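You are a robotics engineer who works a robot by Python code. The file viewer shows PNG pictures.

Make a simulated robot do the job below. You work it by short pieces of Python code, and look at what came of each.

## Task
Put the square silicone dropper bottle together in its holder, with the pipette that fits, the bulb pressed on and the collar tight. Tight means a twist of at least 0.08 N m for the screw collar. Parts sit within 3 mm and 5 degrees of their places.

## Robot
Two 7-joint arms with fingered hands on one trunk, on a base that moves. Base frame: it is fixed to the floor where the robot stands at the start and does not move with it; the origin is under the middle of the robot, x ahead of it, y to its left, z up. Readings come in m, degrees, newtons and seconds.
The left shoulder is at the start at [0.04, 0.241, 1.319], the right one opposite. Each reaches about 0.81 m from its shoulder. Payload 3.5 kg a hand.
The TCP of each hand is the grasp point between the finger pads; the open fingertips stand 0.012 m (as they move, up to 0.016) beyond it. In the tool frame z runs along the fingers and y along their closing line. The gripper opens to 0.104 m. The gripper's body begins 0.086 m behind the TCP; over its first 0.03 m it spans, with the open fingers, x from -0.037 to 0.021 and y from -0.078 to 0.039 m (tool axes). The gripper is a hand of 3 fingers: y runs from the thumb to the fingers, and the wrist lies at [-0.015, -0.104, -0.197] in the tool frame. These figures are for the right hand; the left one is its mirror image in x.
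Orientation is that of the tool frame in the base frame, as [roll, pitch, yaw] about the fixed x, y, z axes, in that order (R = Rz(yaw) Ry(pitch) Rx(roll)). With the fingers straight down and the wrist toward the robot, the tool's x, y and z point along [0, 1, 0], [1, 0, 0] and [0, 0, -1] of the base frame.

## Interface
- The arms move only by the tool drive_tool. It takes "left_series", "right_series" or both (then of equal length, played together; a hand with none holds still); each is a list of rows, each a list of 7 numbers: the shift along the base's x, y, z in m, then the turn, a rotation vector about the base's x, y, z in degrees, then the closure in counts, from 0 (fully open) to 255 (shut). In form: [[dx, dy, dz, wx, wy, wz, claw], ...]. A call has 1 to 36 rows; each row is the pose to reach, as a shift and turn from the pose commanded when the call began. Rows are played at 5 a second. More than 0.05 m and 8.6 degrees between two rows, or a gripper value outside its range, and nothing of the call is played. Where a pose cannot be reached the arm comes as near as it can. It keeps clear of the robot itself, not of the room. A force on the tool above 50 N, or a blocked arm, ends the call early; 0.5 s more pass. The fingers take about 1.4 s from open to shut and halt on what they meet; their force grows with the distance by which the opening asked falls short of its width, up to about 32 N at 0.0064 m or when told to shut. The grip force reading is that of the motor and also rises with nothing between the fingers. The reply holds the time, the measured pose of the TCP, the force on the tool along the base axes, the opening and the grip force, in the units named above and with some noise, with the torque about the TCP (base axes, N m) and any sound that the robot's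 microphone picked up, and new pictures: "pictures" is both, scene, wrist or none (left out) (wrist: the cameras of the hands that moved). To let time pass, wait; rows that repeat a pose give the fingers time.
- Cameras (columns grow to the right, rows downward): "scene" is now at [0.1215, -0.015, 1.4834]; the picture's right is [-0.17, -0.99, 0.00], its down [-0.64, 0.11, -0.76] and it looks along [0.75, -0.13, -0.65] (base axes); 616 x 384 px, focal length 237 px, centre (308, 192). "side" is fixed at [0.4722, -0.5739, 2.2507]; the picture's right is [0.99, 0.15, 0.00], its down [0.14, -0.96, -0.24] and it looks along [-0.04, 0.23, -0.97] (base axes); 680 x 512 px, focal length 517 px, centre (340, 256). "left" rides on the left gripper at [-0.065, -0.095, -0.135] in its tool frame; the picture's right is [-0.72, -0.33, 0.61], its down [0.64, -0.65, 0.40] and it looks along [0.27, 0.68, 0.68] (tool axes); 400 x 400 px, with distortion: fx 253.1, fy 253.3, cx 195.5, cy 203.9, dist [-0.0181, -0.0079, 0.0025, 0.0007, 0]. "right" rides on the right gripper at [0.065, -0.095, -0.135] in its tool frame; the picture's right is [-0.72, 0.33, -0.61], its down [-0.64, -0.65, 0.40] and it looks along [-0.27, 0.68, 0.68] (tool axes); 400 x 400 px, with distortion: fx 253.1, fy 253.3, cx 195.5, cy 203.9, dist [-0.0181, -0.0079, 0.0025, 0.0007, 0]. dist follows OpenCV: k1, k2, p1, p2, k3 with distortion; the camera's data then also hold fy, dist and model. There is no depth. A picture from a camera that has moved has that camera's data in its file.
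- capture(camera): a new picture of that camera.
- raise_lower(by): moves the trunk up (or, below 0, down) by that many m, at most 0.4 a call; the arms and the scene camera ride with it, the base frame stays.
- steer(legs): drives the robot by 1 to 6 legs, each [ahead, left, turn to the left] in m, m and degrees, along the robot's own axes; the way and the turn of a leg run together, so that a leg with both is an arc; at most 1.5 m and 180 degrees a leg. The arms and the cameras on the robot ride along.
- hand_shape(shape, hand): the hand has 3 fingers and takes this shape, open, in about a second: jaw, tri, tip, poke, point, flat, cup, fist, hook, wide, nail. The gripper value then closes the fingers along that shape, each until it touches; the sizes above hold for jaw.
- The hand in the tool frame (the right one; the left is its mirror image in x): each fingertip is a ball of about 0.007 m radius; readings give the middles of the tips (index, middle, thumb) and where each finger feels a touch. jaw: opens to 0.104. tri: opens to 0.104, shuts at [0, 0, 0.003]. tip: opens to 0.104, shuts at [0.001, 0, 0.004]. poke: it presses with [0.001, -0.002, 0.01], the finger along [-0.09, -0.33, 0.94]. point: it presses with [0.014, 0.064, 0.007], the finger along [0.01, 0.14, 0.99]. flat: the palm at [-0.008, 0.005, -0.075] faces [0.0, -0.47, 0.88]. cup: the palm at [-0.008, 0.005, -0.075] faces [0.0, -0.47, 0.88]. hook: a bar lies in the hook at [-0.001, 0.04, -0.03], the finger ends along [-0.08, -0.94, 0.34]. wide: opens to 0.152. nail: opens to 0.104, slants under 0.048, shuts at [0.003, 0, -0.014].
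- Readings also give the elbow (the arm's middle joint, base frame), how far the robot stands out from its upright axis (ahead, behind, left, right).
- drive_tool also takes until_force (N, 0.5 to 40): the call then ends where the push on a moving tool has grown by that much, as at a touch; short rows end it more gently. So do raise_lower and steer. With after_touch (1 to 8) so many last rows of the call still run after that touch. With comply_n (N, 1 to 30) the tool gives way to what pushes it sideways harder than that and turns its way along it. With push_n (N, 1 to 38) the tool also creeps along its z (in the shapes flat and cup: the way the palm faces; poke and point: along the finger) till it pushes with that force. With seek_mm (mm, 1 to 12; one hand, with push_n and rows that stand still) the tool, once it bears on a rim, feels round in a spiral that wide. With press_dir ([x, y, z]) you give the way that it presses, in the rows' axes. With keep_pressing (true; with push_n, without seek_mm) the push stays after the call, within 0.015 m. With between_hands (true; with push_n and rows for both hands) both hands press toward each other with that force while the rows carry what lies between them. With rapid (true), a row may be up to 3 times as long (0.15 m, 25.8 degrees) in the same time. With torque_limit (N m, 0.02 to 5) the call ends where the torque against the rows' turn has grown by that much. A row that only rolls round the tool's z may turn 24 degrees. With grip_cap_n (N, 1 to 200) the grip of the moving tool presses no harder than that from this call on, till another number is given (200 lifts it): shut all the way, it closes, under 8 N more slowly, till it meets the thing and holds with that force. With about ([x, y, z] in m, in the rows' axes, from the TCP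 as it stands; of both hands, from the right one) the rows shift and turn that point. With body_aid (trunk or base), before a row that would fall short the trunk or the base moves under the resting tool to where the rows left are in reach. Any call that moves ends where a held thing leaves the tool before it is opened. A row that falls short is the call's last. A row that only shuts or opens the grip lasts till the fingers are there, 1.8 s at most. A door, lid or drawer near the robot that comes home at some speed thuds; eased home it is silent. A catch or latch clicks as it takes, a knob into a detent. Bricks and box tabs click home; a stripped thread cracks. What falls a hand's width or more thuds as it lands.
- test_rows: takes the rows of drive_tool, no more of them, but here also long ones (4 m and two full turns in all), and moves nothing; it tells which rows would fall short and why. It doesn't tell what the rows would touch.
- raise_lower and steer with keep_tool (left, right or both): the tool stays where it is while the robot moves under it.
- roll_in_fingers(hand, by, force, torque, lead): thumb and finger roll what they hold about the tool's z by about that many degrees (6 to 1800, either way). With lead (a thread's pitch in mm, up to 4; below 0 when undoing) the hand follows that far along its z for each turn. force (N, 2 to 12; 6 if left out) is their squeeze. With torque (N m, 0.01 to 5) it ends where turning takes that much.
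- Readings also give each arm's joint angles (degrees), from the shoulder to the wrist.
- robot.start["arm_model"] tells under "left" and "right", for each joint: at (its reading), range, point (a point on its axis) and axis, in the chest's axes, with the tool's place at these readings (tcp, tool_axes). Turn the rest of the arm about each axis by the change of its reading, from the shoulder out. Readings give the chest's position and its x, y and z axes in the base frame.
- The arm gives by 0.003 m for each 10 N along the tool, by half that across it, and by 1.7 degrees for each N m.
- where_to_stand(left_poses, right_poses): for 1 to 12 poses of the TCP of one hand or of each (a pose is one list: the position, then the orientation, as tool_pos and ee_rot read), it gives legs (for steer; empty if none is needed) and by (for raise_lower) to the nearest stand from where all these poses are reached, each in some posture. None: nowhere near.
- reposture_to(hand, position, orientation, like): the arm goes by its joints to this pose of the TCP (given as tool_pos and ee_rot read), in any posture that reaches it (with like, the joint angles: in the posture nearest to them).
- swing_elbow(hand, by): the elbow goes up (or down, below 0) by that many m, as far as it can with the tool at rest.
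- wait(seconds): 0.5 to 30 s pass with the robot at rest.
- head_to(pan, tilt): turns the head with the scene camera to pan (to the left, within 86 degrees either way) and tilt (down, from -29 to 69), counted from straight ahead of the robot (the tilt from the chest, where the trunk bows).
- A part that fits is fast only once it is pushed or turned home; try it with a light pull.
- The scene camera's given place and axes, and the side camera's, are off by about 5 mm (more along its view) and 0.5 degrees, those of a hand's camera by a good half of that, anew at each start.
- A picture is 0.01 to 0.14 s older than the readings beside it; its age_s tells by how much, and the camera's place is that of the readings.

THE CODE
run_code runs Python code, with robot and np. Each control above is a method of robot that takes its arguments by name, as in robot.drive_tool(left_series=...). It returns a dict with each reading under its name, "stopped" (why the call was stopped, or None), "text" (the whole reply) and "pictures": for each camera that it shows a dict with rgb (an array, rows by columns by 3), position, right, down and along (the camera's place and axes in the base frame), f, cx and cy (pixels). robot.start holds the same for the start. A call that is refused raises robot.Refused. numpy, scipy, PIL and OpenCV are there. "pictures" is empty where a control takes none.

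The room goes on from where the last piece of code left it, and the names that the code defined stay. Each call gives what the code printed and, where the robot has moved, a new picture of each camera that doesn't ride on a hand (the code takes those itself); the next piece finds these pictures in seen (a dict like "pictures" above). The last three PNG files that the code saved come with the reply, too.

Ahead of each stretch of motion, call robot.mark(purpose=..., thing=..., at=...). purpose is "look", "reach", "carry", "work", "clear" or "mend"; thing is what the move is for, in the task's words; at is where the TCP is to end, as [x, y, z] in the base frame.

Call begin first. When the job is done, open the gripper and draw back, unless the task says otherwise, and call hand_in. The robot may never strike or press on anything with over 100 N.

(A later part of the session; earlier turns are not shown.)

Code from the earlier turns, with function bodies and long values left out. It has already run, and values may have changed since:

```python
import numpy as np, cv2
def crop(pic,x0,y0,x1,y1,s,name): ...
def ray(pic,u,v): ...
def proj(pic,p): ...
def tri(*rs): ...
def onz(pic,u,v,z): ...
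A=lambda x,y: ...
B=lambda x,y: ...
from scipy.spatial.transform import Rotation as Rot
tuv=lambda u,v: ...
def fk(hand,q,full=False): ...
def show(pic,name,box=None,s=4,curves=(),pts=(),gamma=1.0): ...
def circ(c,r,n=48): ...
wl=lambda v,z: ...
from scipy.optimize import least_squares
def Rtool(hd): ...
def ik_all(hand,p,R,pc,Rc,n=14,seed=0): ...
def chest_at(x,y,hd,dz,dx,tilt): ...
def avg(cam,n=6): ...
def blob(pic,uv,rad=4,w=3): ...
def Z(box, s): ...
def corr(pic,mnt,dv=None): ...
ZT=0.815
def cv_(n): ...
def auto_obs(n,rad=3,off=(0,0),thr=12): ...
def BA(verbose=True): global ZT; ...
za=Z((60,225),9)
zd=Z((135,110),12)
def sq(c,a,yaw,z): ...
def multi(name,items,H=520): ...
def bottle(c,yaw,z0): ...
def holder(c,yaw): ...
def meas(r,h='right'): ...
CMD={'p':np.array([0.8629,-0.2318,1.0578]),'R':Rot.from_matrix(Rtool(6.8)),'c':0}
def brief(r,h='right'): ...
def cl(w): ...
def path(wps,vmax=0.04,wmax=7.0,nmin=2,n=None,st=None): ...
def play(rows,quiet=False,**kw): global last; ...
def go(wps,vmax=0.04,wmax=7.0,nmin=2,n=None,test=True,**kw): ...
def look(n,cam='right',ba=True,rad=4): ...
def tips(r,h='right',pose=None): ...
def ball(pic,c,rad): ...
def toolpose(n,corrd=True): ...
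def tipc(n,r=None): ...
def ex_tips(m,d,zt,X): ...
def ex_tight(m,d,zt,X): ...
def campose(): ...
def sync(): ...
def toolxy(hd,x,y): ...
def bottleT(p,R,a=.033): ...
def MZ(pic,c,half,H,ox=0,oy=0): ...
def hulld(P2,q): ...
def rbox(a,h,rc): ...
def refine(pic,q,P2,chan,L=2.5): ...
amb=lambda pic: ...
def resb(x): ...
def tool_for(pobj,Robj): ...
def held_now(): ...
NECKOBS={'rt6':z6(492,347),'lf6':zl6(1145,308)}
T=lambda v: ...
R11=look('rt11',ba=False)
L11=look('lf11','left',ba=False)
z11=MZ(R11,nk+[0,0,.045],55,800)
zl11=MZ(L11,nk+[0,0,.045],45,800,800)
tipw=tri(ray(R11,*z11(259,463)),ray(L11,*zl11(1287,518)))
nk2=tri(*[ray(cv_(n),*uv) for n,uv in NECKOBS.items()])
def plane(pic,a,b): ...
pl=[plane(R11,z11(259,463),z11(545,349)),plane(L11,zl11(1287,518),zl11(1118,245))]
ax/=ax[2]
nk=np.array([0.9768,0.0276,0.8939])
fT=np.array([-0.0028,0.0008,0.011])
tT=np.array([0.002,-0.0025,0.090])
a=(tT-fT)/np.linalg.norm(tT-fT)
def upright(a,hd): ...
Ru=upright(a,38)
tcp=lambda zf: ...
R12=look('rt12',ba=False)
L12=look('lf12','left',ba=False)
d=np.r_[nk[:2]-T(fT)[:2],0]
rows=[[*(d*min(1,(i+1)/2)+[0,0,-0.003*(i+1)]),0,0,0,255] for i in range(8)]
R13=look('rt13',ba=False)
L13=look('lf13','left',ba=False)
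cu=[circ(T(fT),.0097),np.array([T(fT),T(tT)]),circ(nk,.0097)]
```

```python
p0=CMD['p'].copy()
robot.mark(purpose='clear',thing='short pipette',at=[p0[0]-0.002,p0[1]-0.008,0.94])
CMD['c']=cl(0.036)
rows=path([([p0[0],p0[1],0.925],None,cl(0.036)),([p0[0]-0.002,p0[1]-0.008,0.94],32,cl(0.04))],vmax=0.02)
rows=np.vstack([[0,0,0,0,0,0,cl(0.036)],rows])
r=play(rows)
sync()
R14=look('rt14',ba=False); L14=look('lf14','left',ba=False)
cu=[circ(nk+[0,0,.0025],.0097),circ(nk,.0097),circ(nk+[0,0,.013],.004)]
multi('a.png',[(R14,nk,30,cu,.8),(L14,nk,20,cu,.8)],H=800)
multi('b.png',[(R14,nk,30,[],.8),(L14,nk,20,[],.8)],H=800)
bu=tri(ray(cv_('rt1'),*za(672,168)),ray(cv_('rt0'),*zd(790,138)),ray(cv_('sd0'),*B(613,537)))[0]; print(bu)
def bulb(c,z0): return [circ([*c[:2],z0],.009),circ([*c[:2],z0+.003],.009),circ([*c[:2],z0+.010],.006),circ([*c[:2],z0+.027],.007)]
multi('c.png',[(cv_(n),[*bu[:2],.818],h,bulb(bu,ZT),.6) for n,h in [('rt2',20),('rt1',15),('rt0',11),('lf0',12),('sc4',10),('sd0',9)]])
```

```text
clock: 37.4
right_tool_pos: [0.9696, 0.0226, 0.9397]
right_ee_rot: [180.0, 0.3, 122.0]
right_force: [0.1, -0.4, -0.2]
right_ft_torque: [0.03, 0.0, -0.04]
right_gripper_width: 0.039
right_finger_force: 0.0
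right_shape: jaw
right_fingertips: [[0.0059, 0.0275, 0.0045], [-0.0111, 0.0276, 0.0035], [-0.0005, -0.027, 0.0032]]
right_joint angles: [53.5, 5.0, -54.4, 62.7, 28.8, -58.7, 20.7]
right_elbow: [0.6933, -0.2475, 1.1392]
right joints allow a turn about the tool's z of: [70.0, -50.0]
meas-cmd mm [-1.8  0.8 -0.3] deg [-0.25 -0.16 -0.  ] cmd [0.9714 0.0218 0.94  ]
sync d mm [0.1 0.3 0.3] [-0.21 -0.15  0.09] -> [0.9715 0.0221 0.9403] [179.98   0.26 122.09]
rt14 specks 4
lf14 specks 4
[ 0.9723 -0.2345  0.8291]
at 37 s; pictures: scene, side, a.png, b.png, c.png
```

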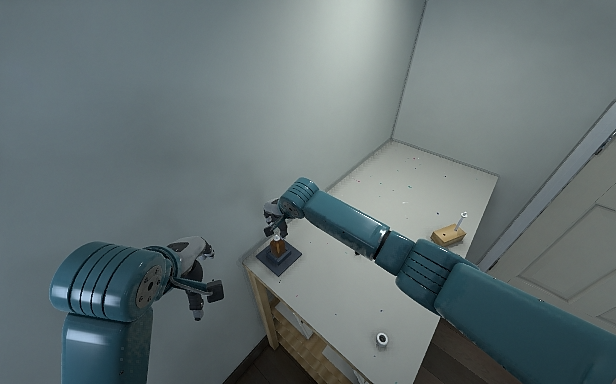

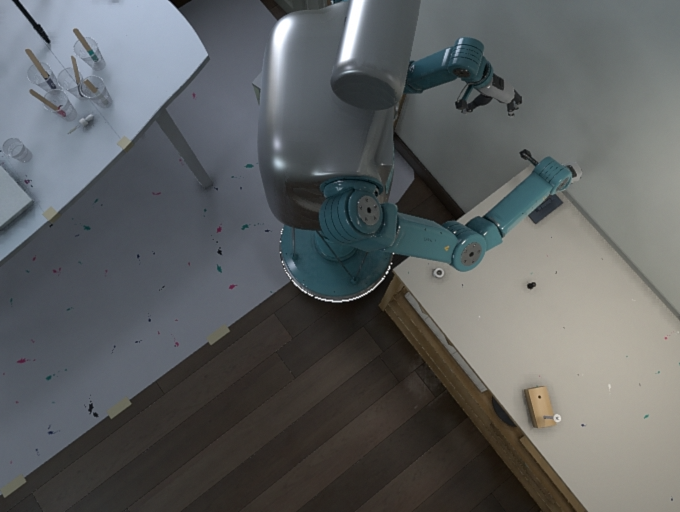

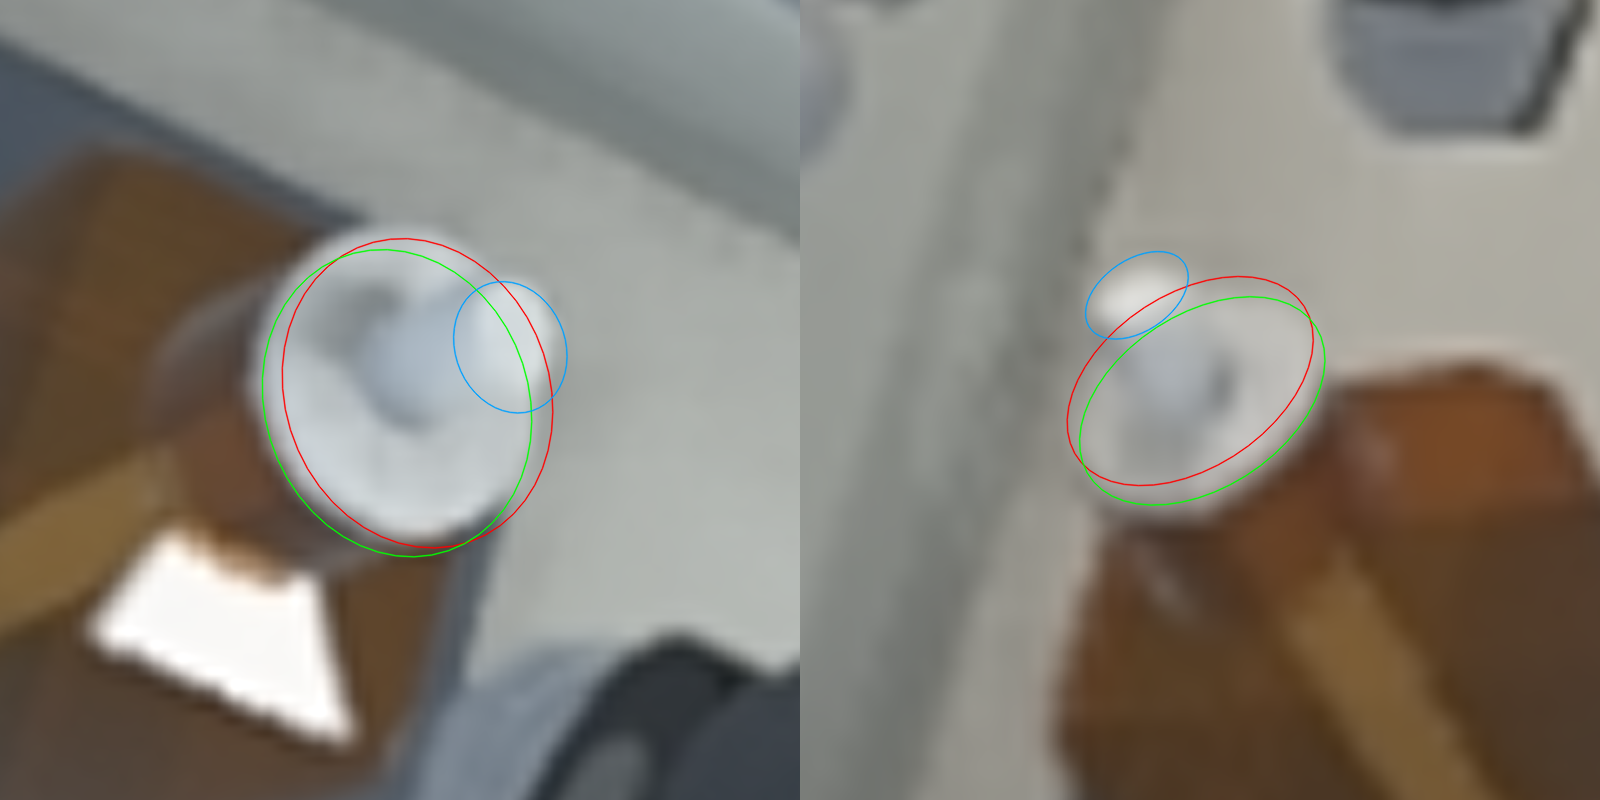

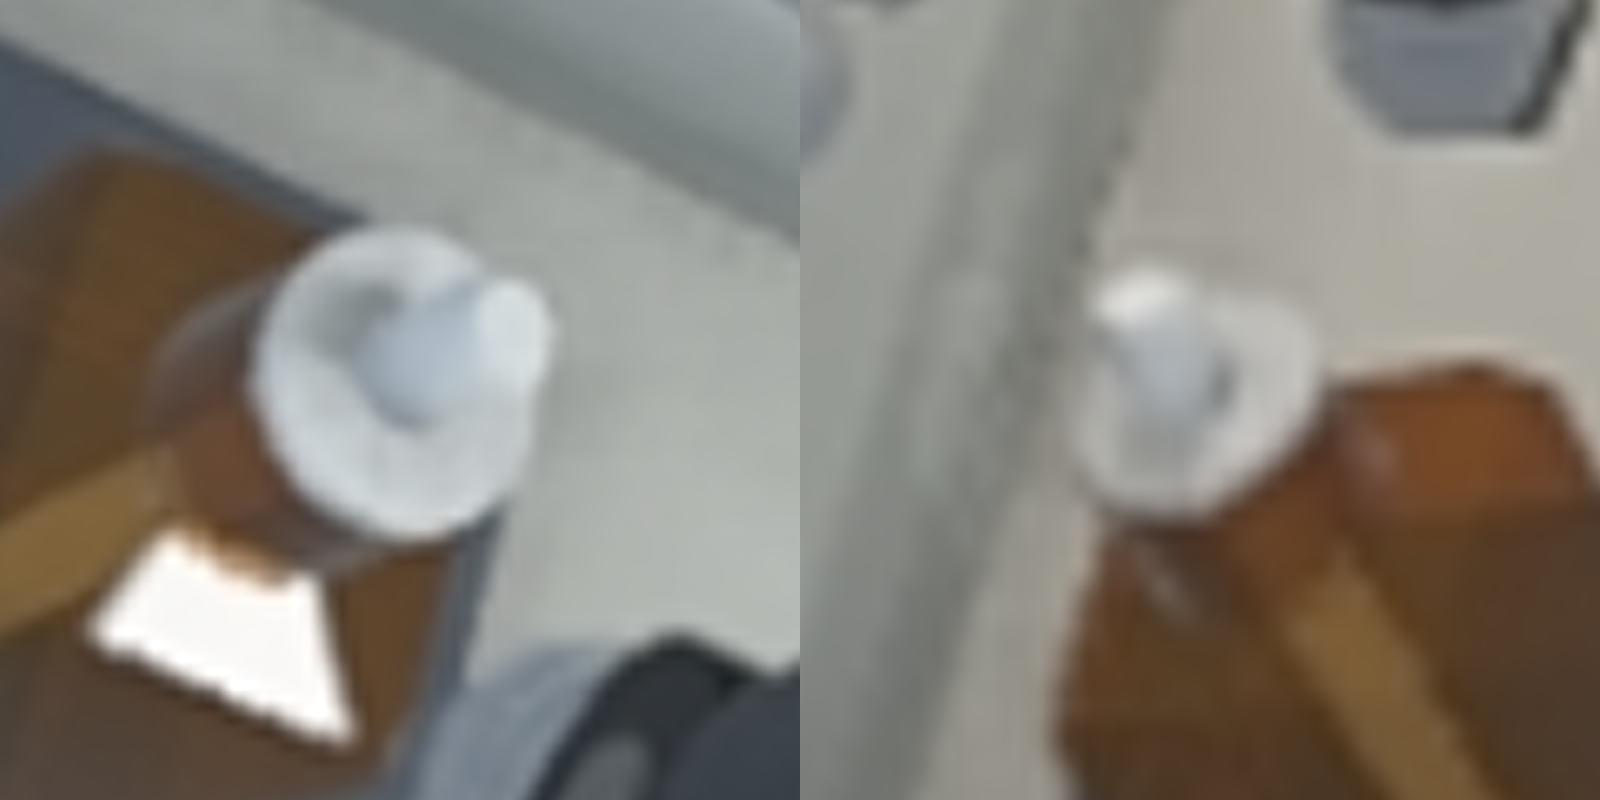

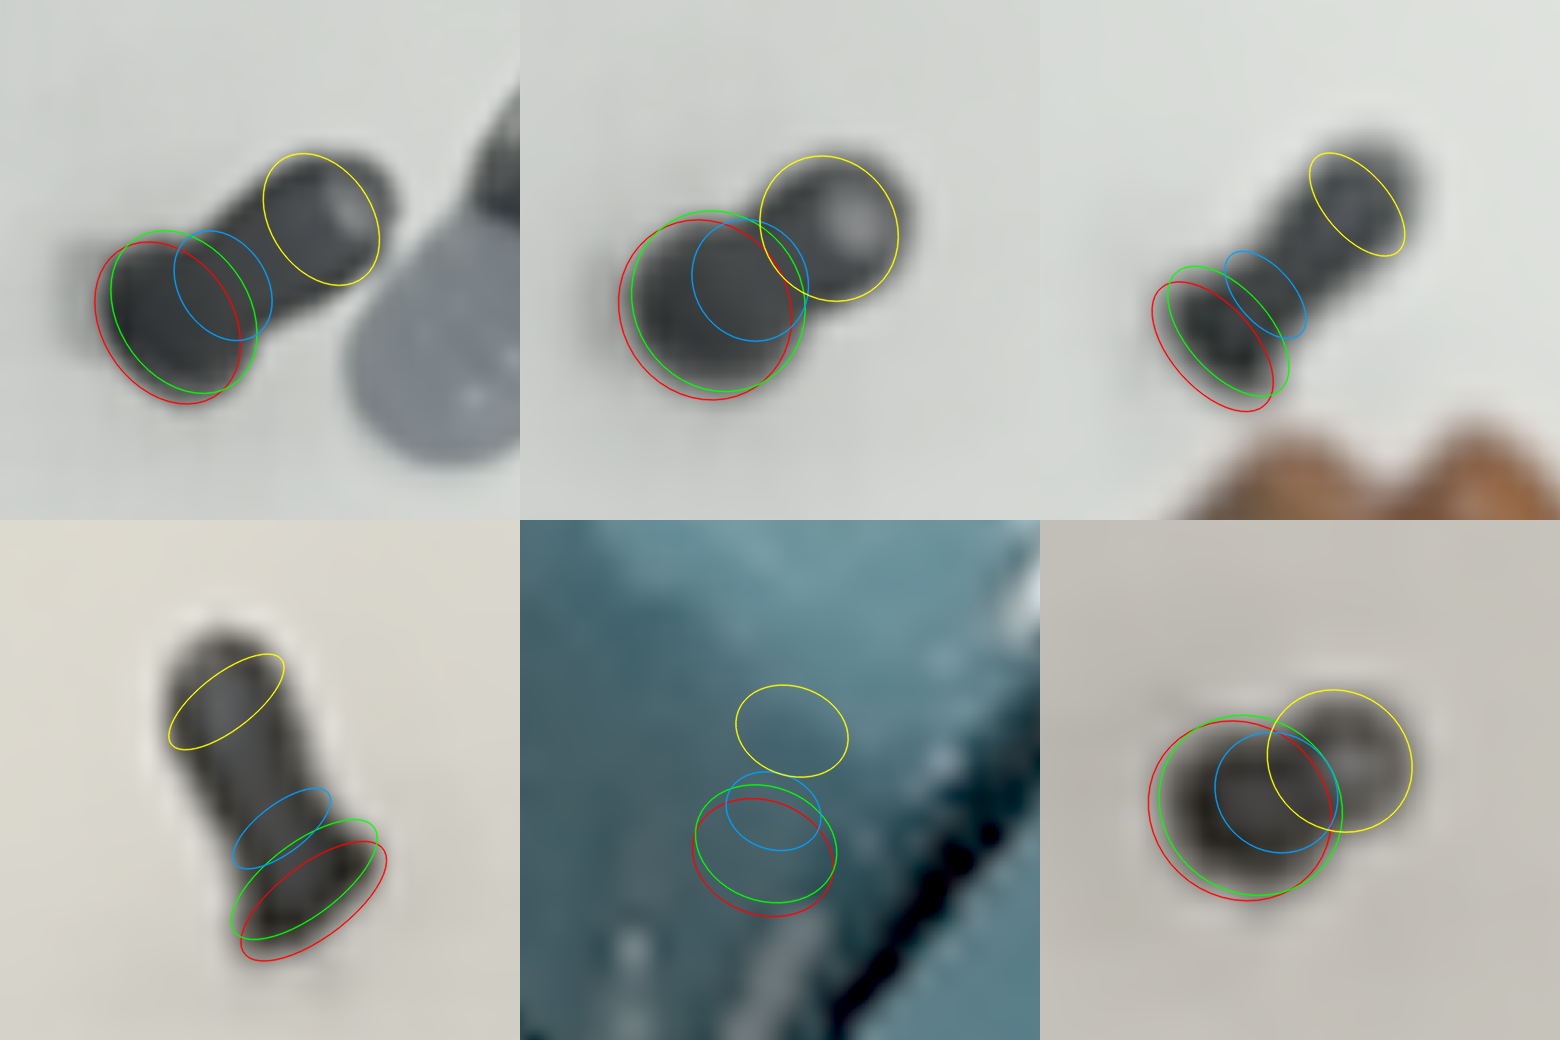

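```python
z14=MZ(R14,nk,30,800); zl14=MZ(L14,nk,20,800,800)
STUB={'rt14':z14(513,332),'lf14':zl14(1140,297)}
print('stub top',tri(*[ray(cv_(n),*uv) for n,uv in STUB.items()]),'flange',tri(ray(R14,*z14(402,380)),ray(L14,*zl14(1195,392))))
bu=np.array([0.9724,-0.2345,ZT])
g=bu[:2]-toolxy(15,-0.0024,0.0003)
robot.mark(purpose='reach',thing='bulb',at=[*g,0.8195])
r=go([([0.968,-0.07,0.94],27,cl(0.04)),([g[0],g[1]+0.02,0.885],17,cl(0.038)),([*g,0.845],15,cl(0.036)),([*g,0.8197],15,cl(0.032))],vmax=0.035)
sync()
R15=look('rt15',ba=False)
print('bulb base in tool',CMD['R'].inv().apply(bu-CMD['p']))
def bulb(c,z0): return [circ([*c[:2],z0],.0085),circ([*c[:2],z0+.003],.0085),circ([*c[:2],z0+.010],.006),circ([*c[:2],z0+.028],.007)]
multi('a.png',[(R15,bu+[0,0,.018],45,bulb(bu,ZT)+tipc('rt15'),.6),(R15,bu+[0,0,.018],45,[],.6)],H=800)
```

```text
stub top (array([0.9779, 0.0278, 0.9058]), [0.0005496556222812103, 0.0005496556222811524]) flange (array([0.9757, 0.0282, 0.8962]), [0.0004869404235552869, 0.00048694042355535566])
clock: 40.2
right_tool_pos: [0.9701, -0.2326, 0.8203]
right_ee_rot: [179.9, 0.2, 105.0]
right_force: [0.3, -0.1, -0.3]
right_ft_torque: [-0.01, 0.01, -0.03]
right_gripper_width: 0.0328
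right_finger_force: 0.1
right_shape: jaw
right_fingertips: [[0.0055, 0.0225, 0.0041], [-0.0119, 0.0233, 0.0045], [-0.0005, -0.0228, 0.0028]]
right_joint angles: [35.5, 29.8, -45.5, 65.9, 31.3, -41.2, 20.4]
right_elbow: [0.6271, -0.3844, 1.1009]
right joints allow a turn about the tool's z of: [90.0, -50.0]
meas-cmd mm [-1.4 -0.3  0.6] deg [-0.17 -0.15  0.  ] cmd [ 0.9715 -0.2323  0.8197]
sync d mm [-2.1 -1.7  0.6] [-0.15 -0.01  0.09] -> [ 0.9694 -0.234   0.8203] [-179.98    0.15  105.09]
rt15 specks 4
bulb base in tool [-0.0012  0.0028  0.0188]
at 40 s; pictures: scene, side, a.png
```

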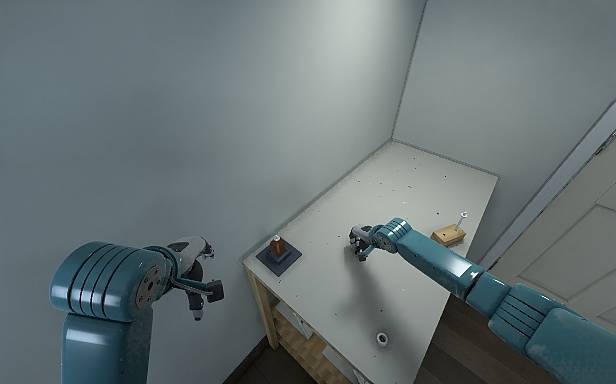

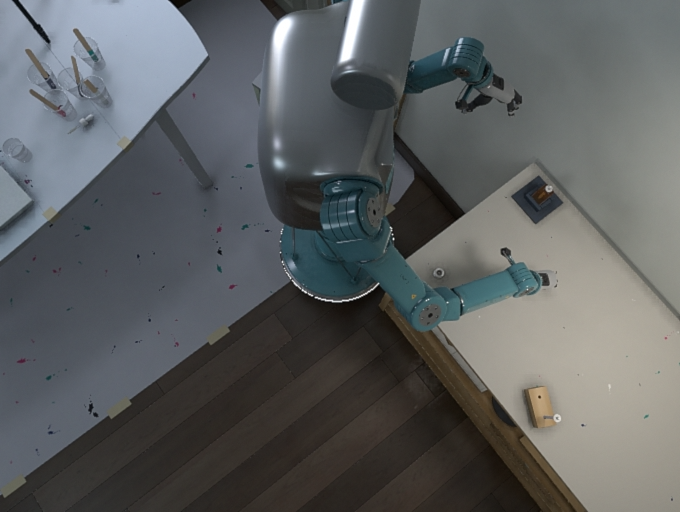

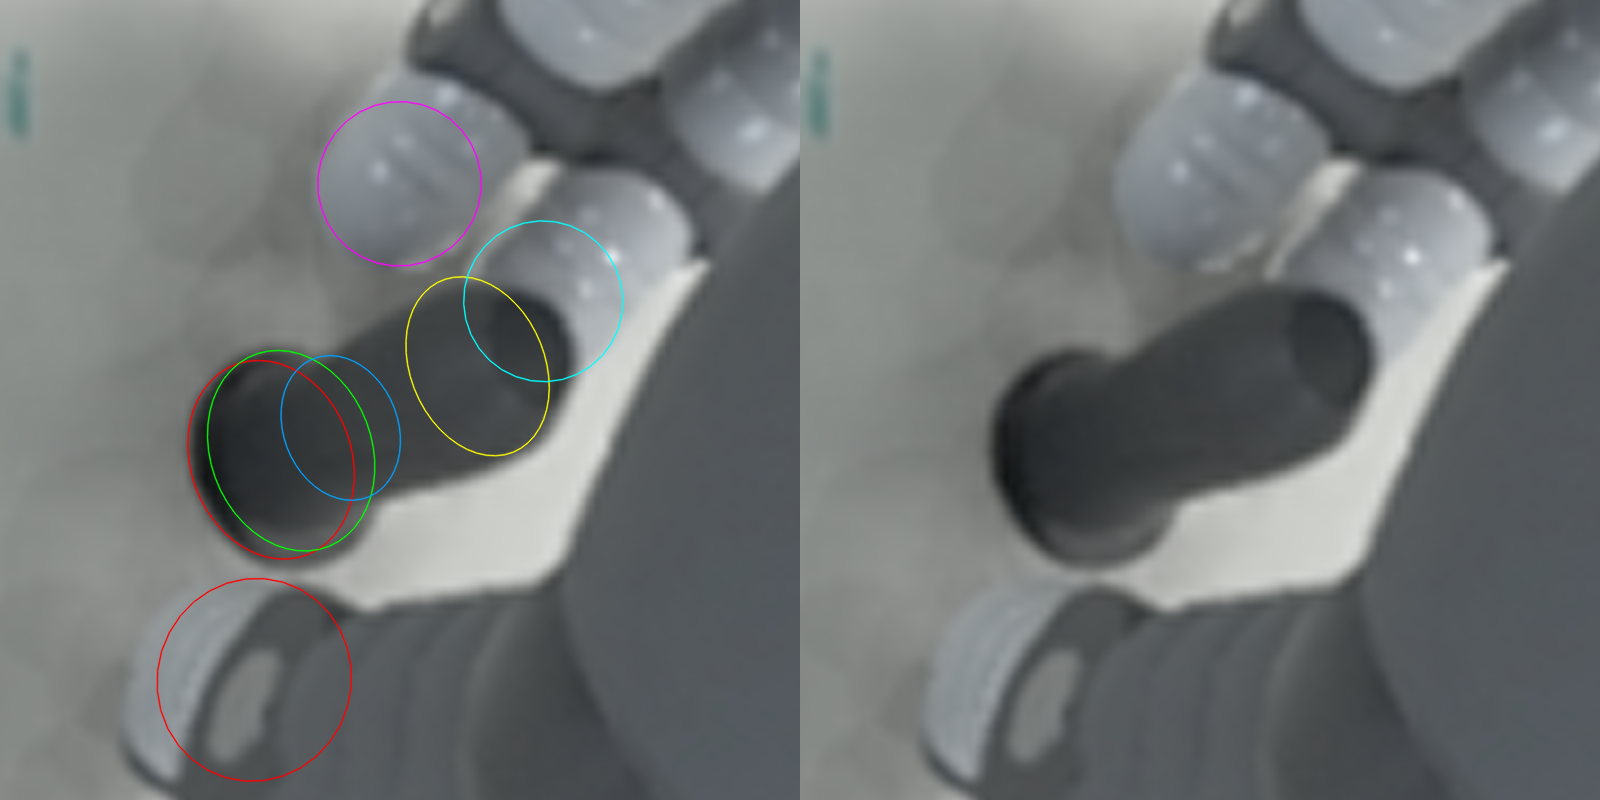

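```python
d=CMD['R'].apply([0.0012,0.0017,0.001])
r=play([[*d,0,0,0,cl(0.024)],[*d,0,0,0,cl(0.02)],[*d,0,0,0,255]],grip_cap_n=7)
sync()
R16=look('rt16',ba=False)
print('bulb base in tool',CMD['R'].inv().apply(bu-CMD['p']))
def bulb(c,z0): return [circ([*c[:2],z0],.009),circ([*c[:2],z0+.003],.009),circ([*c[:2],z0+.010],.006),circ([*c[:2],z0+.028],.0066)]
multi('a.png',[(R16,bu+[0,0,.018],45,bulb(bu,ZT)+tipc('rt16'),.6),(R16,bu+[0,0,.018],45,[],.6)],H=800)
```

```text
clock: 43.1
right_tool_pos: [0.9715, -0.2315, 0.8175]
right_ee_rot: [179.9, 0.3, 105.0]
right_force: [-0.3, 0.8, 0.6]
right_mean force: [-0.07, -0.03, 0.03]
right_ft_torque: [-0.02, -0.01, 0.03]
right_gripper_width: 0.0088
right_finger_force: 5.6
right_shape: jaw
right_fingertips: [[0.0055, 0.0077, 0.0024], [-0.0105, 0.0108, 0.0038], [0.0006, -0.011, 0.0021]]
right_touch: [[0.0018, 0.005, 0.0053], [-0.01, 0.0057, 0.0035], [-0.0028, -0.0056, 0.0027]]
right_joint angles: [35.9, 29.2, -45.6, 64.9, 31.3, -40.9, 20.1]
right_elbow: [0.63, -0.3787, 1.1018]
right joints allow a turn about the tool's z of: [80.0, -50.0]
meas-cmd mm [ 0.8  0.9 -1.8] deg [-0.12 -0.16 -0.09] cmd [ 0.9707 -0.2324  0.8193]
sync d mm [ 1.5  1.6 -1. ] [ 0.01 -0.1  -0.1 ] -> [ 0.9722 -0.2308  0.8183] [179.93   0.17 104.99]
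rt16 specks 4
bulb base in tool [-0.0036 -0.0008  0.0168]
at 43 s; pictures: scene, side, a.png
```

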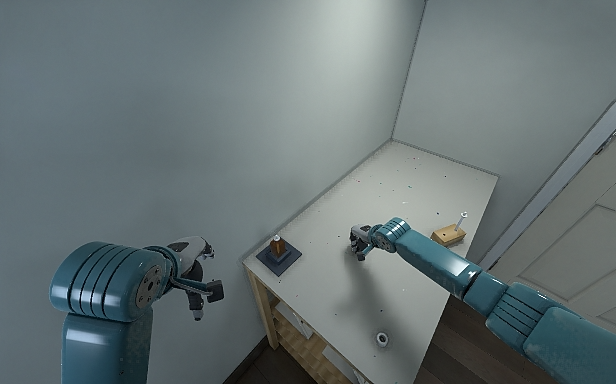

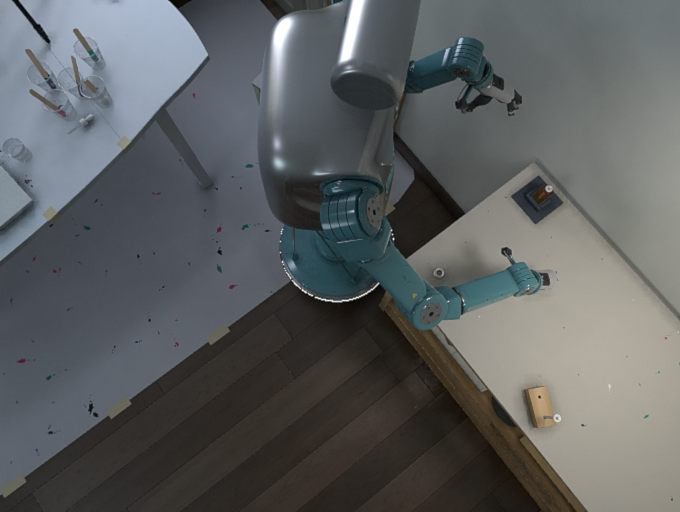

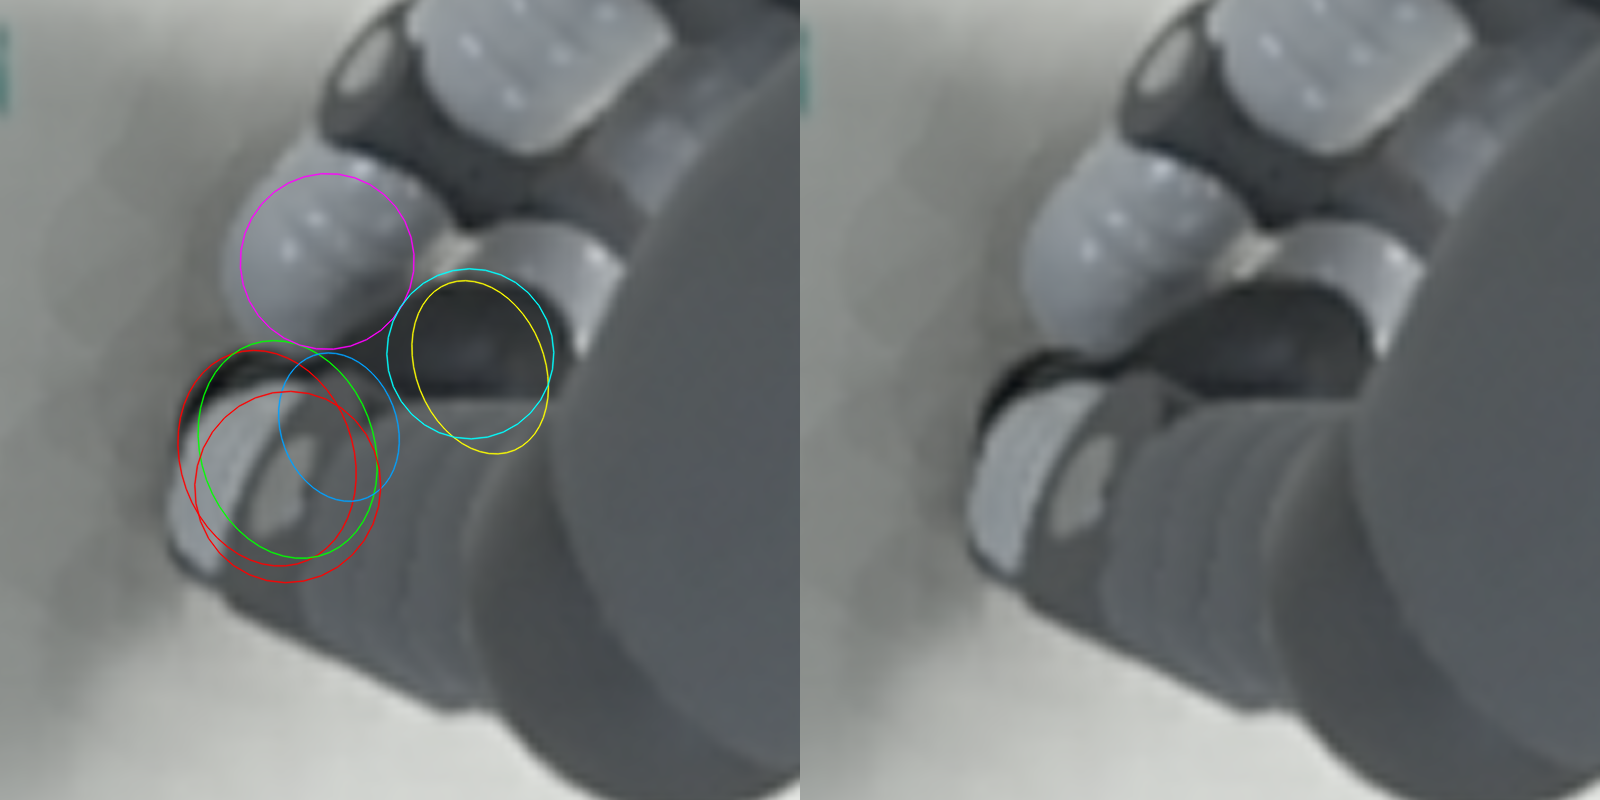

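```python
bT=CMD['R'].inv().apply(bu-CMD['p']); aB=CMD['R'].inv().apply([0,0,1.])
st=np.array([0.9766,0.0280,0.906])
g=st[:2]-toolxy(32,bT[0],bT[1])
robot.mark(purpose='carry',thing='bulb',at=[*g,0.913])
p0=CMD['p'].copy()
r=go([([p0[0],p0[1]+.003,0.85],16,255),([0.972,-0.15,0.92],22,255),([g[0],g[1]-0.025,0.945],31,255),([*g,0.932],32,255)],vmax=0.035,grip_cap_n=14)
sync()
R17=look('rt17',ba=False); L17=look('lf17','left',ba=False)
def bulbT(p,ax):
    ax=np.array(ax)/np.linalg.norm(ax); c=np.cross([0,0,1.],ax); Rr=Rot.from_rotvec(c)
    return [p+Rr.apply(x) for x in bulb([0,0],0)]
cu=bulbT(T(bT),CMD['R'].apply(aB))+[circ(st,.004),circ(st-[0,0,.0098],.0097)]
multi('a.png',[(R17,st+[0,0,.015],45,cu,.6),(L17,st+[0,0,.015],25,cu,.6)],H=800)
multi('b.png',[(R17,st+[0,0,.015],45,[],.6),(L17,st+[0,0,.015],25,[],.6)],H=800)
print(T(bT))
```

```text
clock: 46.3
right_tool_pos: [0.9744, 0.032, 0.931]
right_ee_rot: [-179.8, -0.2, 121.9]
right_force: [0.0, -0.4, -1.3]
right_ft_torque: [0.06, 0.0, -0.01]
right_gripper_width: 0.0048
right_finger_force: 13.1
right_shape: jaw
right_fingertips: [[0.0059, 0.0056, 0.003], [-0.0105, 0.0108, 0.0038], [0.0008, -0.0089, 0.0024]]
right_touch: [[0.0022, 0.0037, 0.0035], [-0.0084, 0.0077, 0.0037], [-0.0018, -0.0043, 0.0036]]
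right_joint angles: [54.0, 1.8, -53.4, 56.7, 28.3, -56.3, 19.1]
right_elbow: [0.6952, -0.2263, 1.1439]
right joints allow a turn about the tool's z of: [60.0, -40.0]
meas-cmd mm [-1.   0.5 -1. ] deg [ 0.06  0.28 -0.1 ] cmd [0.9754 0.0315 0.932 ]
sync d mm [1.3 0.  0.1] [ 0.07  0.24 -0.17] -> [0.9767 0.0315 0.9321] [-179.83   -0.18  121.83]
rt17 specks 5
lf17 specks 4
[0.9779 0.028  0.9153]
at 46 s; pictures: scene, side, a.png, b.png
```

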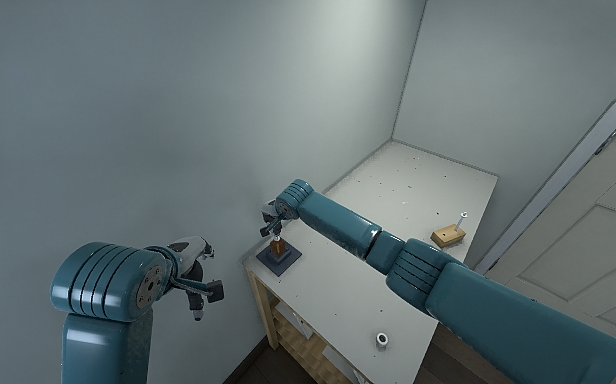

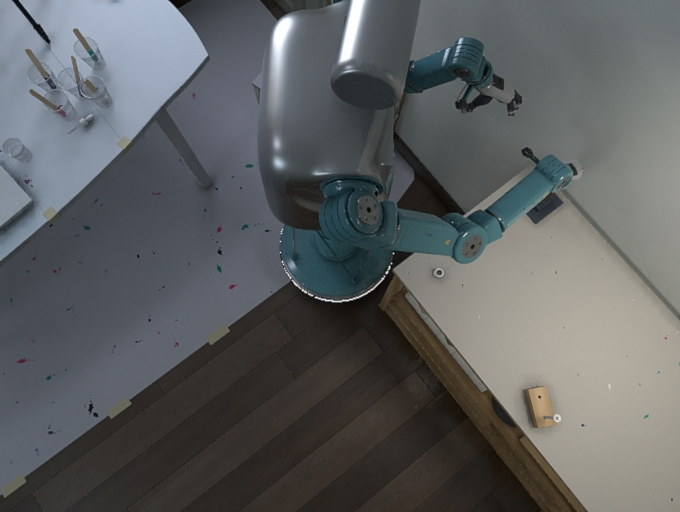

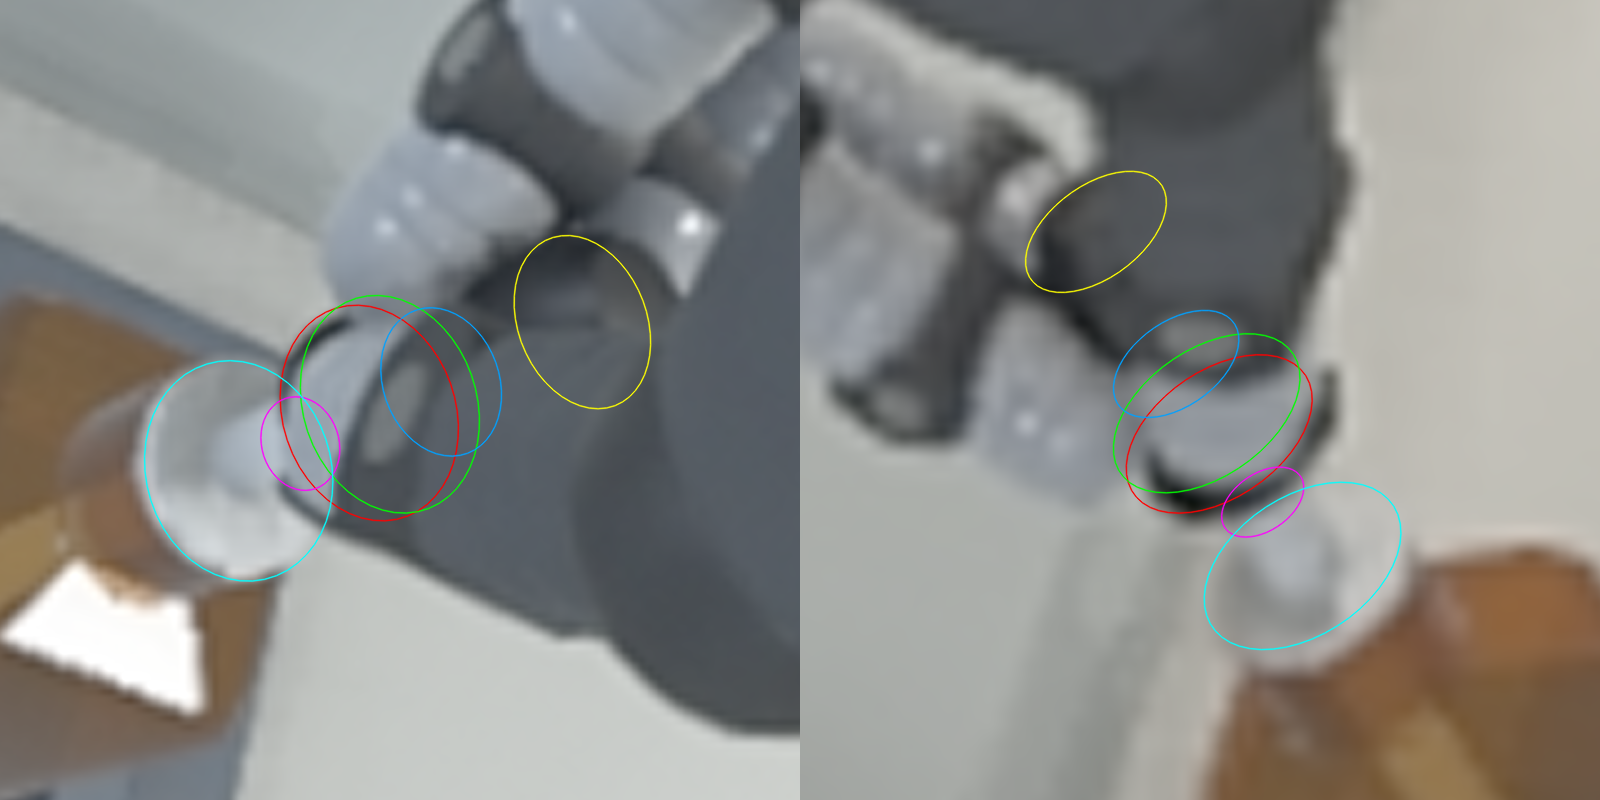

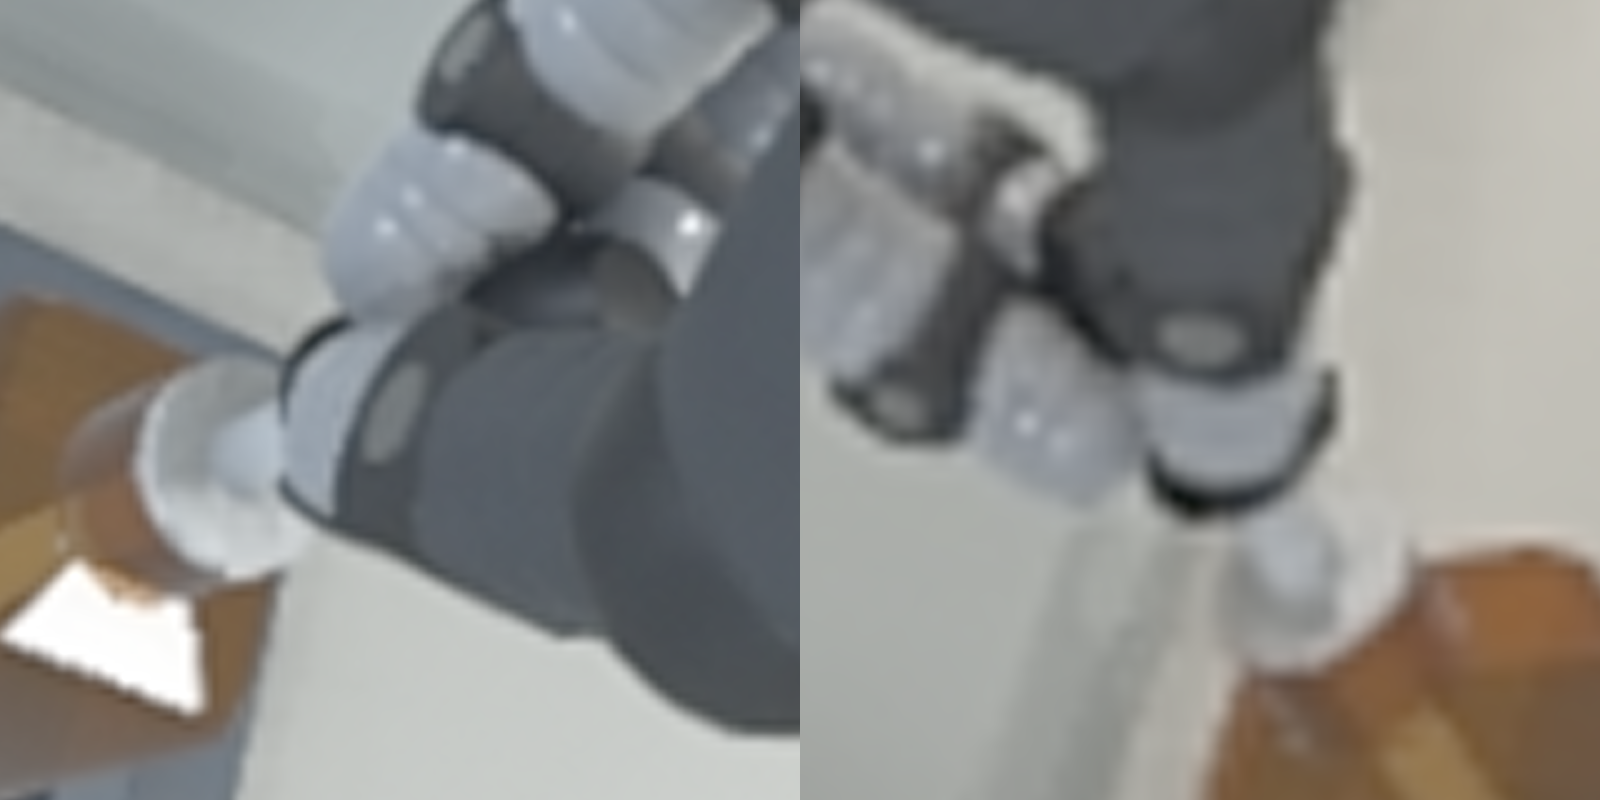

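```python
def rings(prof,n=40): return np.vstack([circ([0,0,z],r_,n)[:-1] for z,r_ in prof])
gray=lambda pic:-pic['f32'].mean(2)
z15=MZ(R15,bu+[0,0,.018],45,800,800)
qb=np.array([z15(*a) for a in [(1100,351),(1060,349),(1020,372),(996,420),(994,480),(1020,535),(1070,567),(1130,562),(1168,530)]])
qt=np.array([z15(*a) for a in [(1150,340),(1200,306),(1260,286),(1320,292),(1362,325),(1372,375),(1345,435),(1290,470),(1220,492)]])
def parts(x):
    rb,hb,rw,rm,zm,zt,rt=x
    base=rings([(0,rb),(hb,rb)])
    th=np.linspace(0,np.pi/2,8)
    top=rings([(0.012,rw)]+[(zm-0.006,rm*0.97)]+[(zm+(zt-zm)*np.sin(t),rt+(rm-rt)*np.cos(t)) for t in th])
    return base,top
x0=np.array([.009,.003,.006,.0068,.025,.035,.003]); b_,t_=parts(x0)
qb=refine(R15,qb,proj(R15,bu+b_),gray(R15),2); qt=refine(R15,qt,proj(R15,bu+t_),gray(R15),2)
def res(x):
    b_,t_=parts(x[:7]); c=bu+np.r_[x[7:9],0]
    return np.r_[hulld(proj(R15,c+b_),qb)[0],hulld(proj(R15,c+t_),qt)[0],(x[:7]-x0)/.003,x[7:9]/.001]
s_=least_squares(res,np.r_[x0,0,0],x_scale=.001); print(s_.x,np.round(s_.fun,2)); BP=parts(s_.x[:7])
z17=MZ(R17,st+[0,0,.015],45,800); zl17=MZ(L17,st+[0,0,.015],25,800,800)
rb_=np.array([z17(*a) for a in [(282,385),(292,358),(315,330),(338,319)]]); rt_=np.array([z17(*a) for a in [(510,255),(560,237),(610,238),(650,260),(672,290)]])
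lb_=np.array([zl17(*a) for a in [(1147,470),(1160,500),(1190,518),(1230,513),(1270,494)]]); lt_=np.array([zl17(*a) for a in [(1040,240),(1050,280),(1075,318),(1060,203)]])
p0=T(bT)
rb_=refine(R17,rb_,proj(R17,p0+BP[0]),gray(R17),1.5); rt_[2:]=refine(R17,rt_[2:],proj(R17,p0+BP[1]),gray(R17),1.5)
lb_=refine(L17,lb_,proj(L17,p0+BP[0]),gray(L17),1.2); lt_=refine(L17,lt_,proj(L17,p0+BP[1]),gray(L17),1.2)
# left camera offset from the pipette flange seen in both
def res(x):
    Rr=Rot.from_rotvec([x[3],x[4],0]); b_=x[:3]+Rr.apply(BP[0]); t_=x[:3]+Rr.apply(BP[1])
    return np.r_[hulld(proj(R17,b_),rb_)[0]/.3,hulld(proj(R17,t_),rt_)[0]/.4,hulld(proj(L17,b_),lb_+x[5:7])[0]/.3,hulld(proj(L17,t_),lt_+x[5:7])[0]/.4,(x[2]-p0[2])/.0007,x[5:7]/.3,x[3:5]/.1]
s_=least_squares(res,np.r_[p0,0,0,0,0],x_scale=[.001]*3+[.02]*2+[.3]*2); x=s_.x
print(x[:3],np.degrees(x[3:5]),x[5:],np.round(s_.fun,1)); sdv=np.sqrt(np.diag(np.linalg.inv(s_.jac.T@s_.jac))); print(sdv[:3]*1000,np.degrees(sdv[3:5]))
BU17=x.copy()
# pipette flange from all views
fq={'rt14':[z14(*a) for a in [(250,380),(275,285),(330,240),(400,226),(275,470),(330,520),(410,540),(480,520),(530,450)]],'rt17':[z17(*a) for a in [(137,455),(160,390),(215,356),(150,520),(195,568),(235,580)]]}
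FL=rings([(-.0022,.0098),(0,.0098)])
for n in fq:
    pic=cv_(n); q=refine(pic,np.array(fq[n]),proj(pic,np.array([.9762,.028,.8962])+FL),pic['f32'][...,2],1.5)
    s2=least_squares(lambda y:hulld(proj(pic,np.r_[y,.8962]+FL),q)[0],[.9762,.028],x_scale=.001,loss='soft_l1',f_scale=.3); print(n,s2.x,np.round(s2.fun,2))
print(onz(R14,*STUB['rt14'],.9062),onz(R14,*STUB['rt14'],.9072))
```

```text
[ 0.0091  0.003   0.0063  0.0072  0.0251  0.0346  0.0023  0.0002 -0.0007] [ 0.03  0.23  0.01 -0.01 -0.15 -0.25 -0.07  0.26 -0.1   0.08 -0.11 -0.06
 -0.3   0.16 -0.09  0.26  0.09 -0.03  0.04 -0.    0.09  0.12  0.02 -0.12
 -0.22  0.18 -0.68]
[0.9771 0.0272 0.9148] [-0.7884  3.3254] [-0.7412 -0.5151] [-0.3 -0.4  0.1  0.3  0.2 -0.2  0.5  0.5  0.2 -0.4  0.1  0.1  0.4  1.1
 -0.7 -0.2 -0.  -1.3 -0.7 -2.5 -1.7 -0.1  0.6]
[0.577  0.1525 0.6646] [0.4877 1.0512]
rt14 [0.977  0.0288] [ 0.14 -0.31 -0.23 -0.76 -0.02 -0.3  -0.08 -0.25 -0.56]
rt17 [0.9776 0.0282] [ 0.21  0.02 -0.39  0.01 -0.46  0.03]
[0.9779 0.0283 0.9062] [0.9772 0.0283 0.9072]
at 46 s; pictures: none, as the robot has not moved
```

```python
bT=CMD['R'].inv().apply(BU17[:3]-CMD['p']); aB=CMD['R'].inv().apply(Rot.from_rotvec(np.radians([-0.7,2.8,0])).apply([0,0,1.])); print(bT,aB)
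st=np.array([0.9773,0.0283,0.9063])
Ru=upright(-aB,32)
tcpb=lambda z:np.r_[st[:2],z]-Ru.apply(bT)
r=go([(tcpb(0.9092),Ru,255)],n=3)
sync(); print('bulb base',T(bT),CMD['R'].apply(aB))
R18=look('rt18',ba=False); L18=look('lf18','left',ba=False)
cu=bulbT(T(bT),CMD['R'].apply(aB))+[circ(st,.004),circ(st-[0,0,.0101],.0097)]
multi('a.png',[(R18,st+[0,0,.005],35,cu,.6),(L18,st+[0,0,.005],20,cu,.6),(R18,st+[0,0,.005],35,[],.6),(L18,st+[0,0,.005],20,[],.6)],H=650)
```

```text
[-0.004  -0.0019  0.0173] [-0.0122  0.045  -0.9989]
clock: 47.2
right_tool_pos: [0.9755, 0.034, 0.9248]
right_ee_rot: [177.3, 0.5, 122.3]
right_force: [0.2, 0.7, 0.7]
right_ft_torque: [-0.02, -0.03, 0.01]
right_gripper_width: 0.0043
right_finger_force: 14.1
right_shape: jaw
right_fingertips: [[0.0059, 0.0056, 0.003], [-0.0105, 0.0108, 0.0038], [0.0008, -0.0089, 0.0024]]
right_touch: [[0.002, 0.0025, 0.0027], [-0.0086, 0.0072, 0.0038], [-0.0027, -0.0037, 0.0037]]
right_joint angles: [52.0, 2.9, -53.9, 59.0, 25.6, -53.4, 20.4]
right_elbow: [0.6881, -0.2334, 1.1345]
right joints allow a turn about the tool's z of: [60.0, -40.0]
meas-cmd mm [-0.6  1.5 -1.8] deg [0.23 0.01 0.32] cmd [0.9761 0.0325 0.9266]
sync d mm [ 0.1 -0.  -1.8] [0.16 0.1  0.36] -> [0.9761 0.0324 0.9247] [177.42   0.51 122.34]
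bulb base [0.9774 0.0283 0.9073] [ 0.0017 -0.0028  1.    ]
rt18 specks 4
lf18 specks 4
at 47 s; pictures: scene, side, a.png
```

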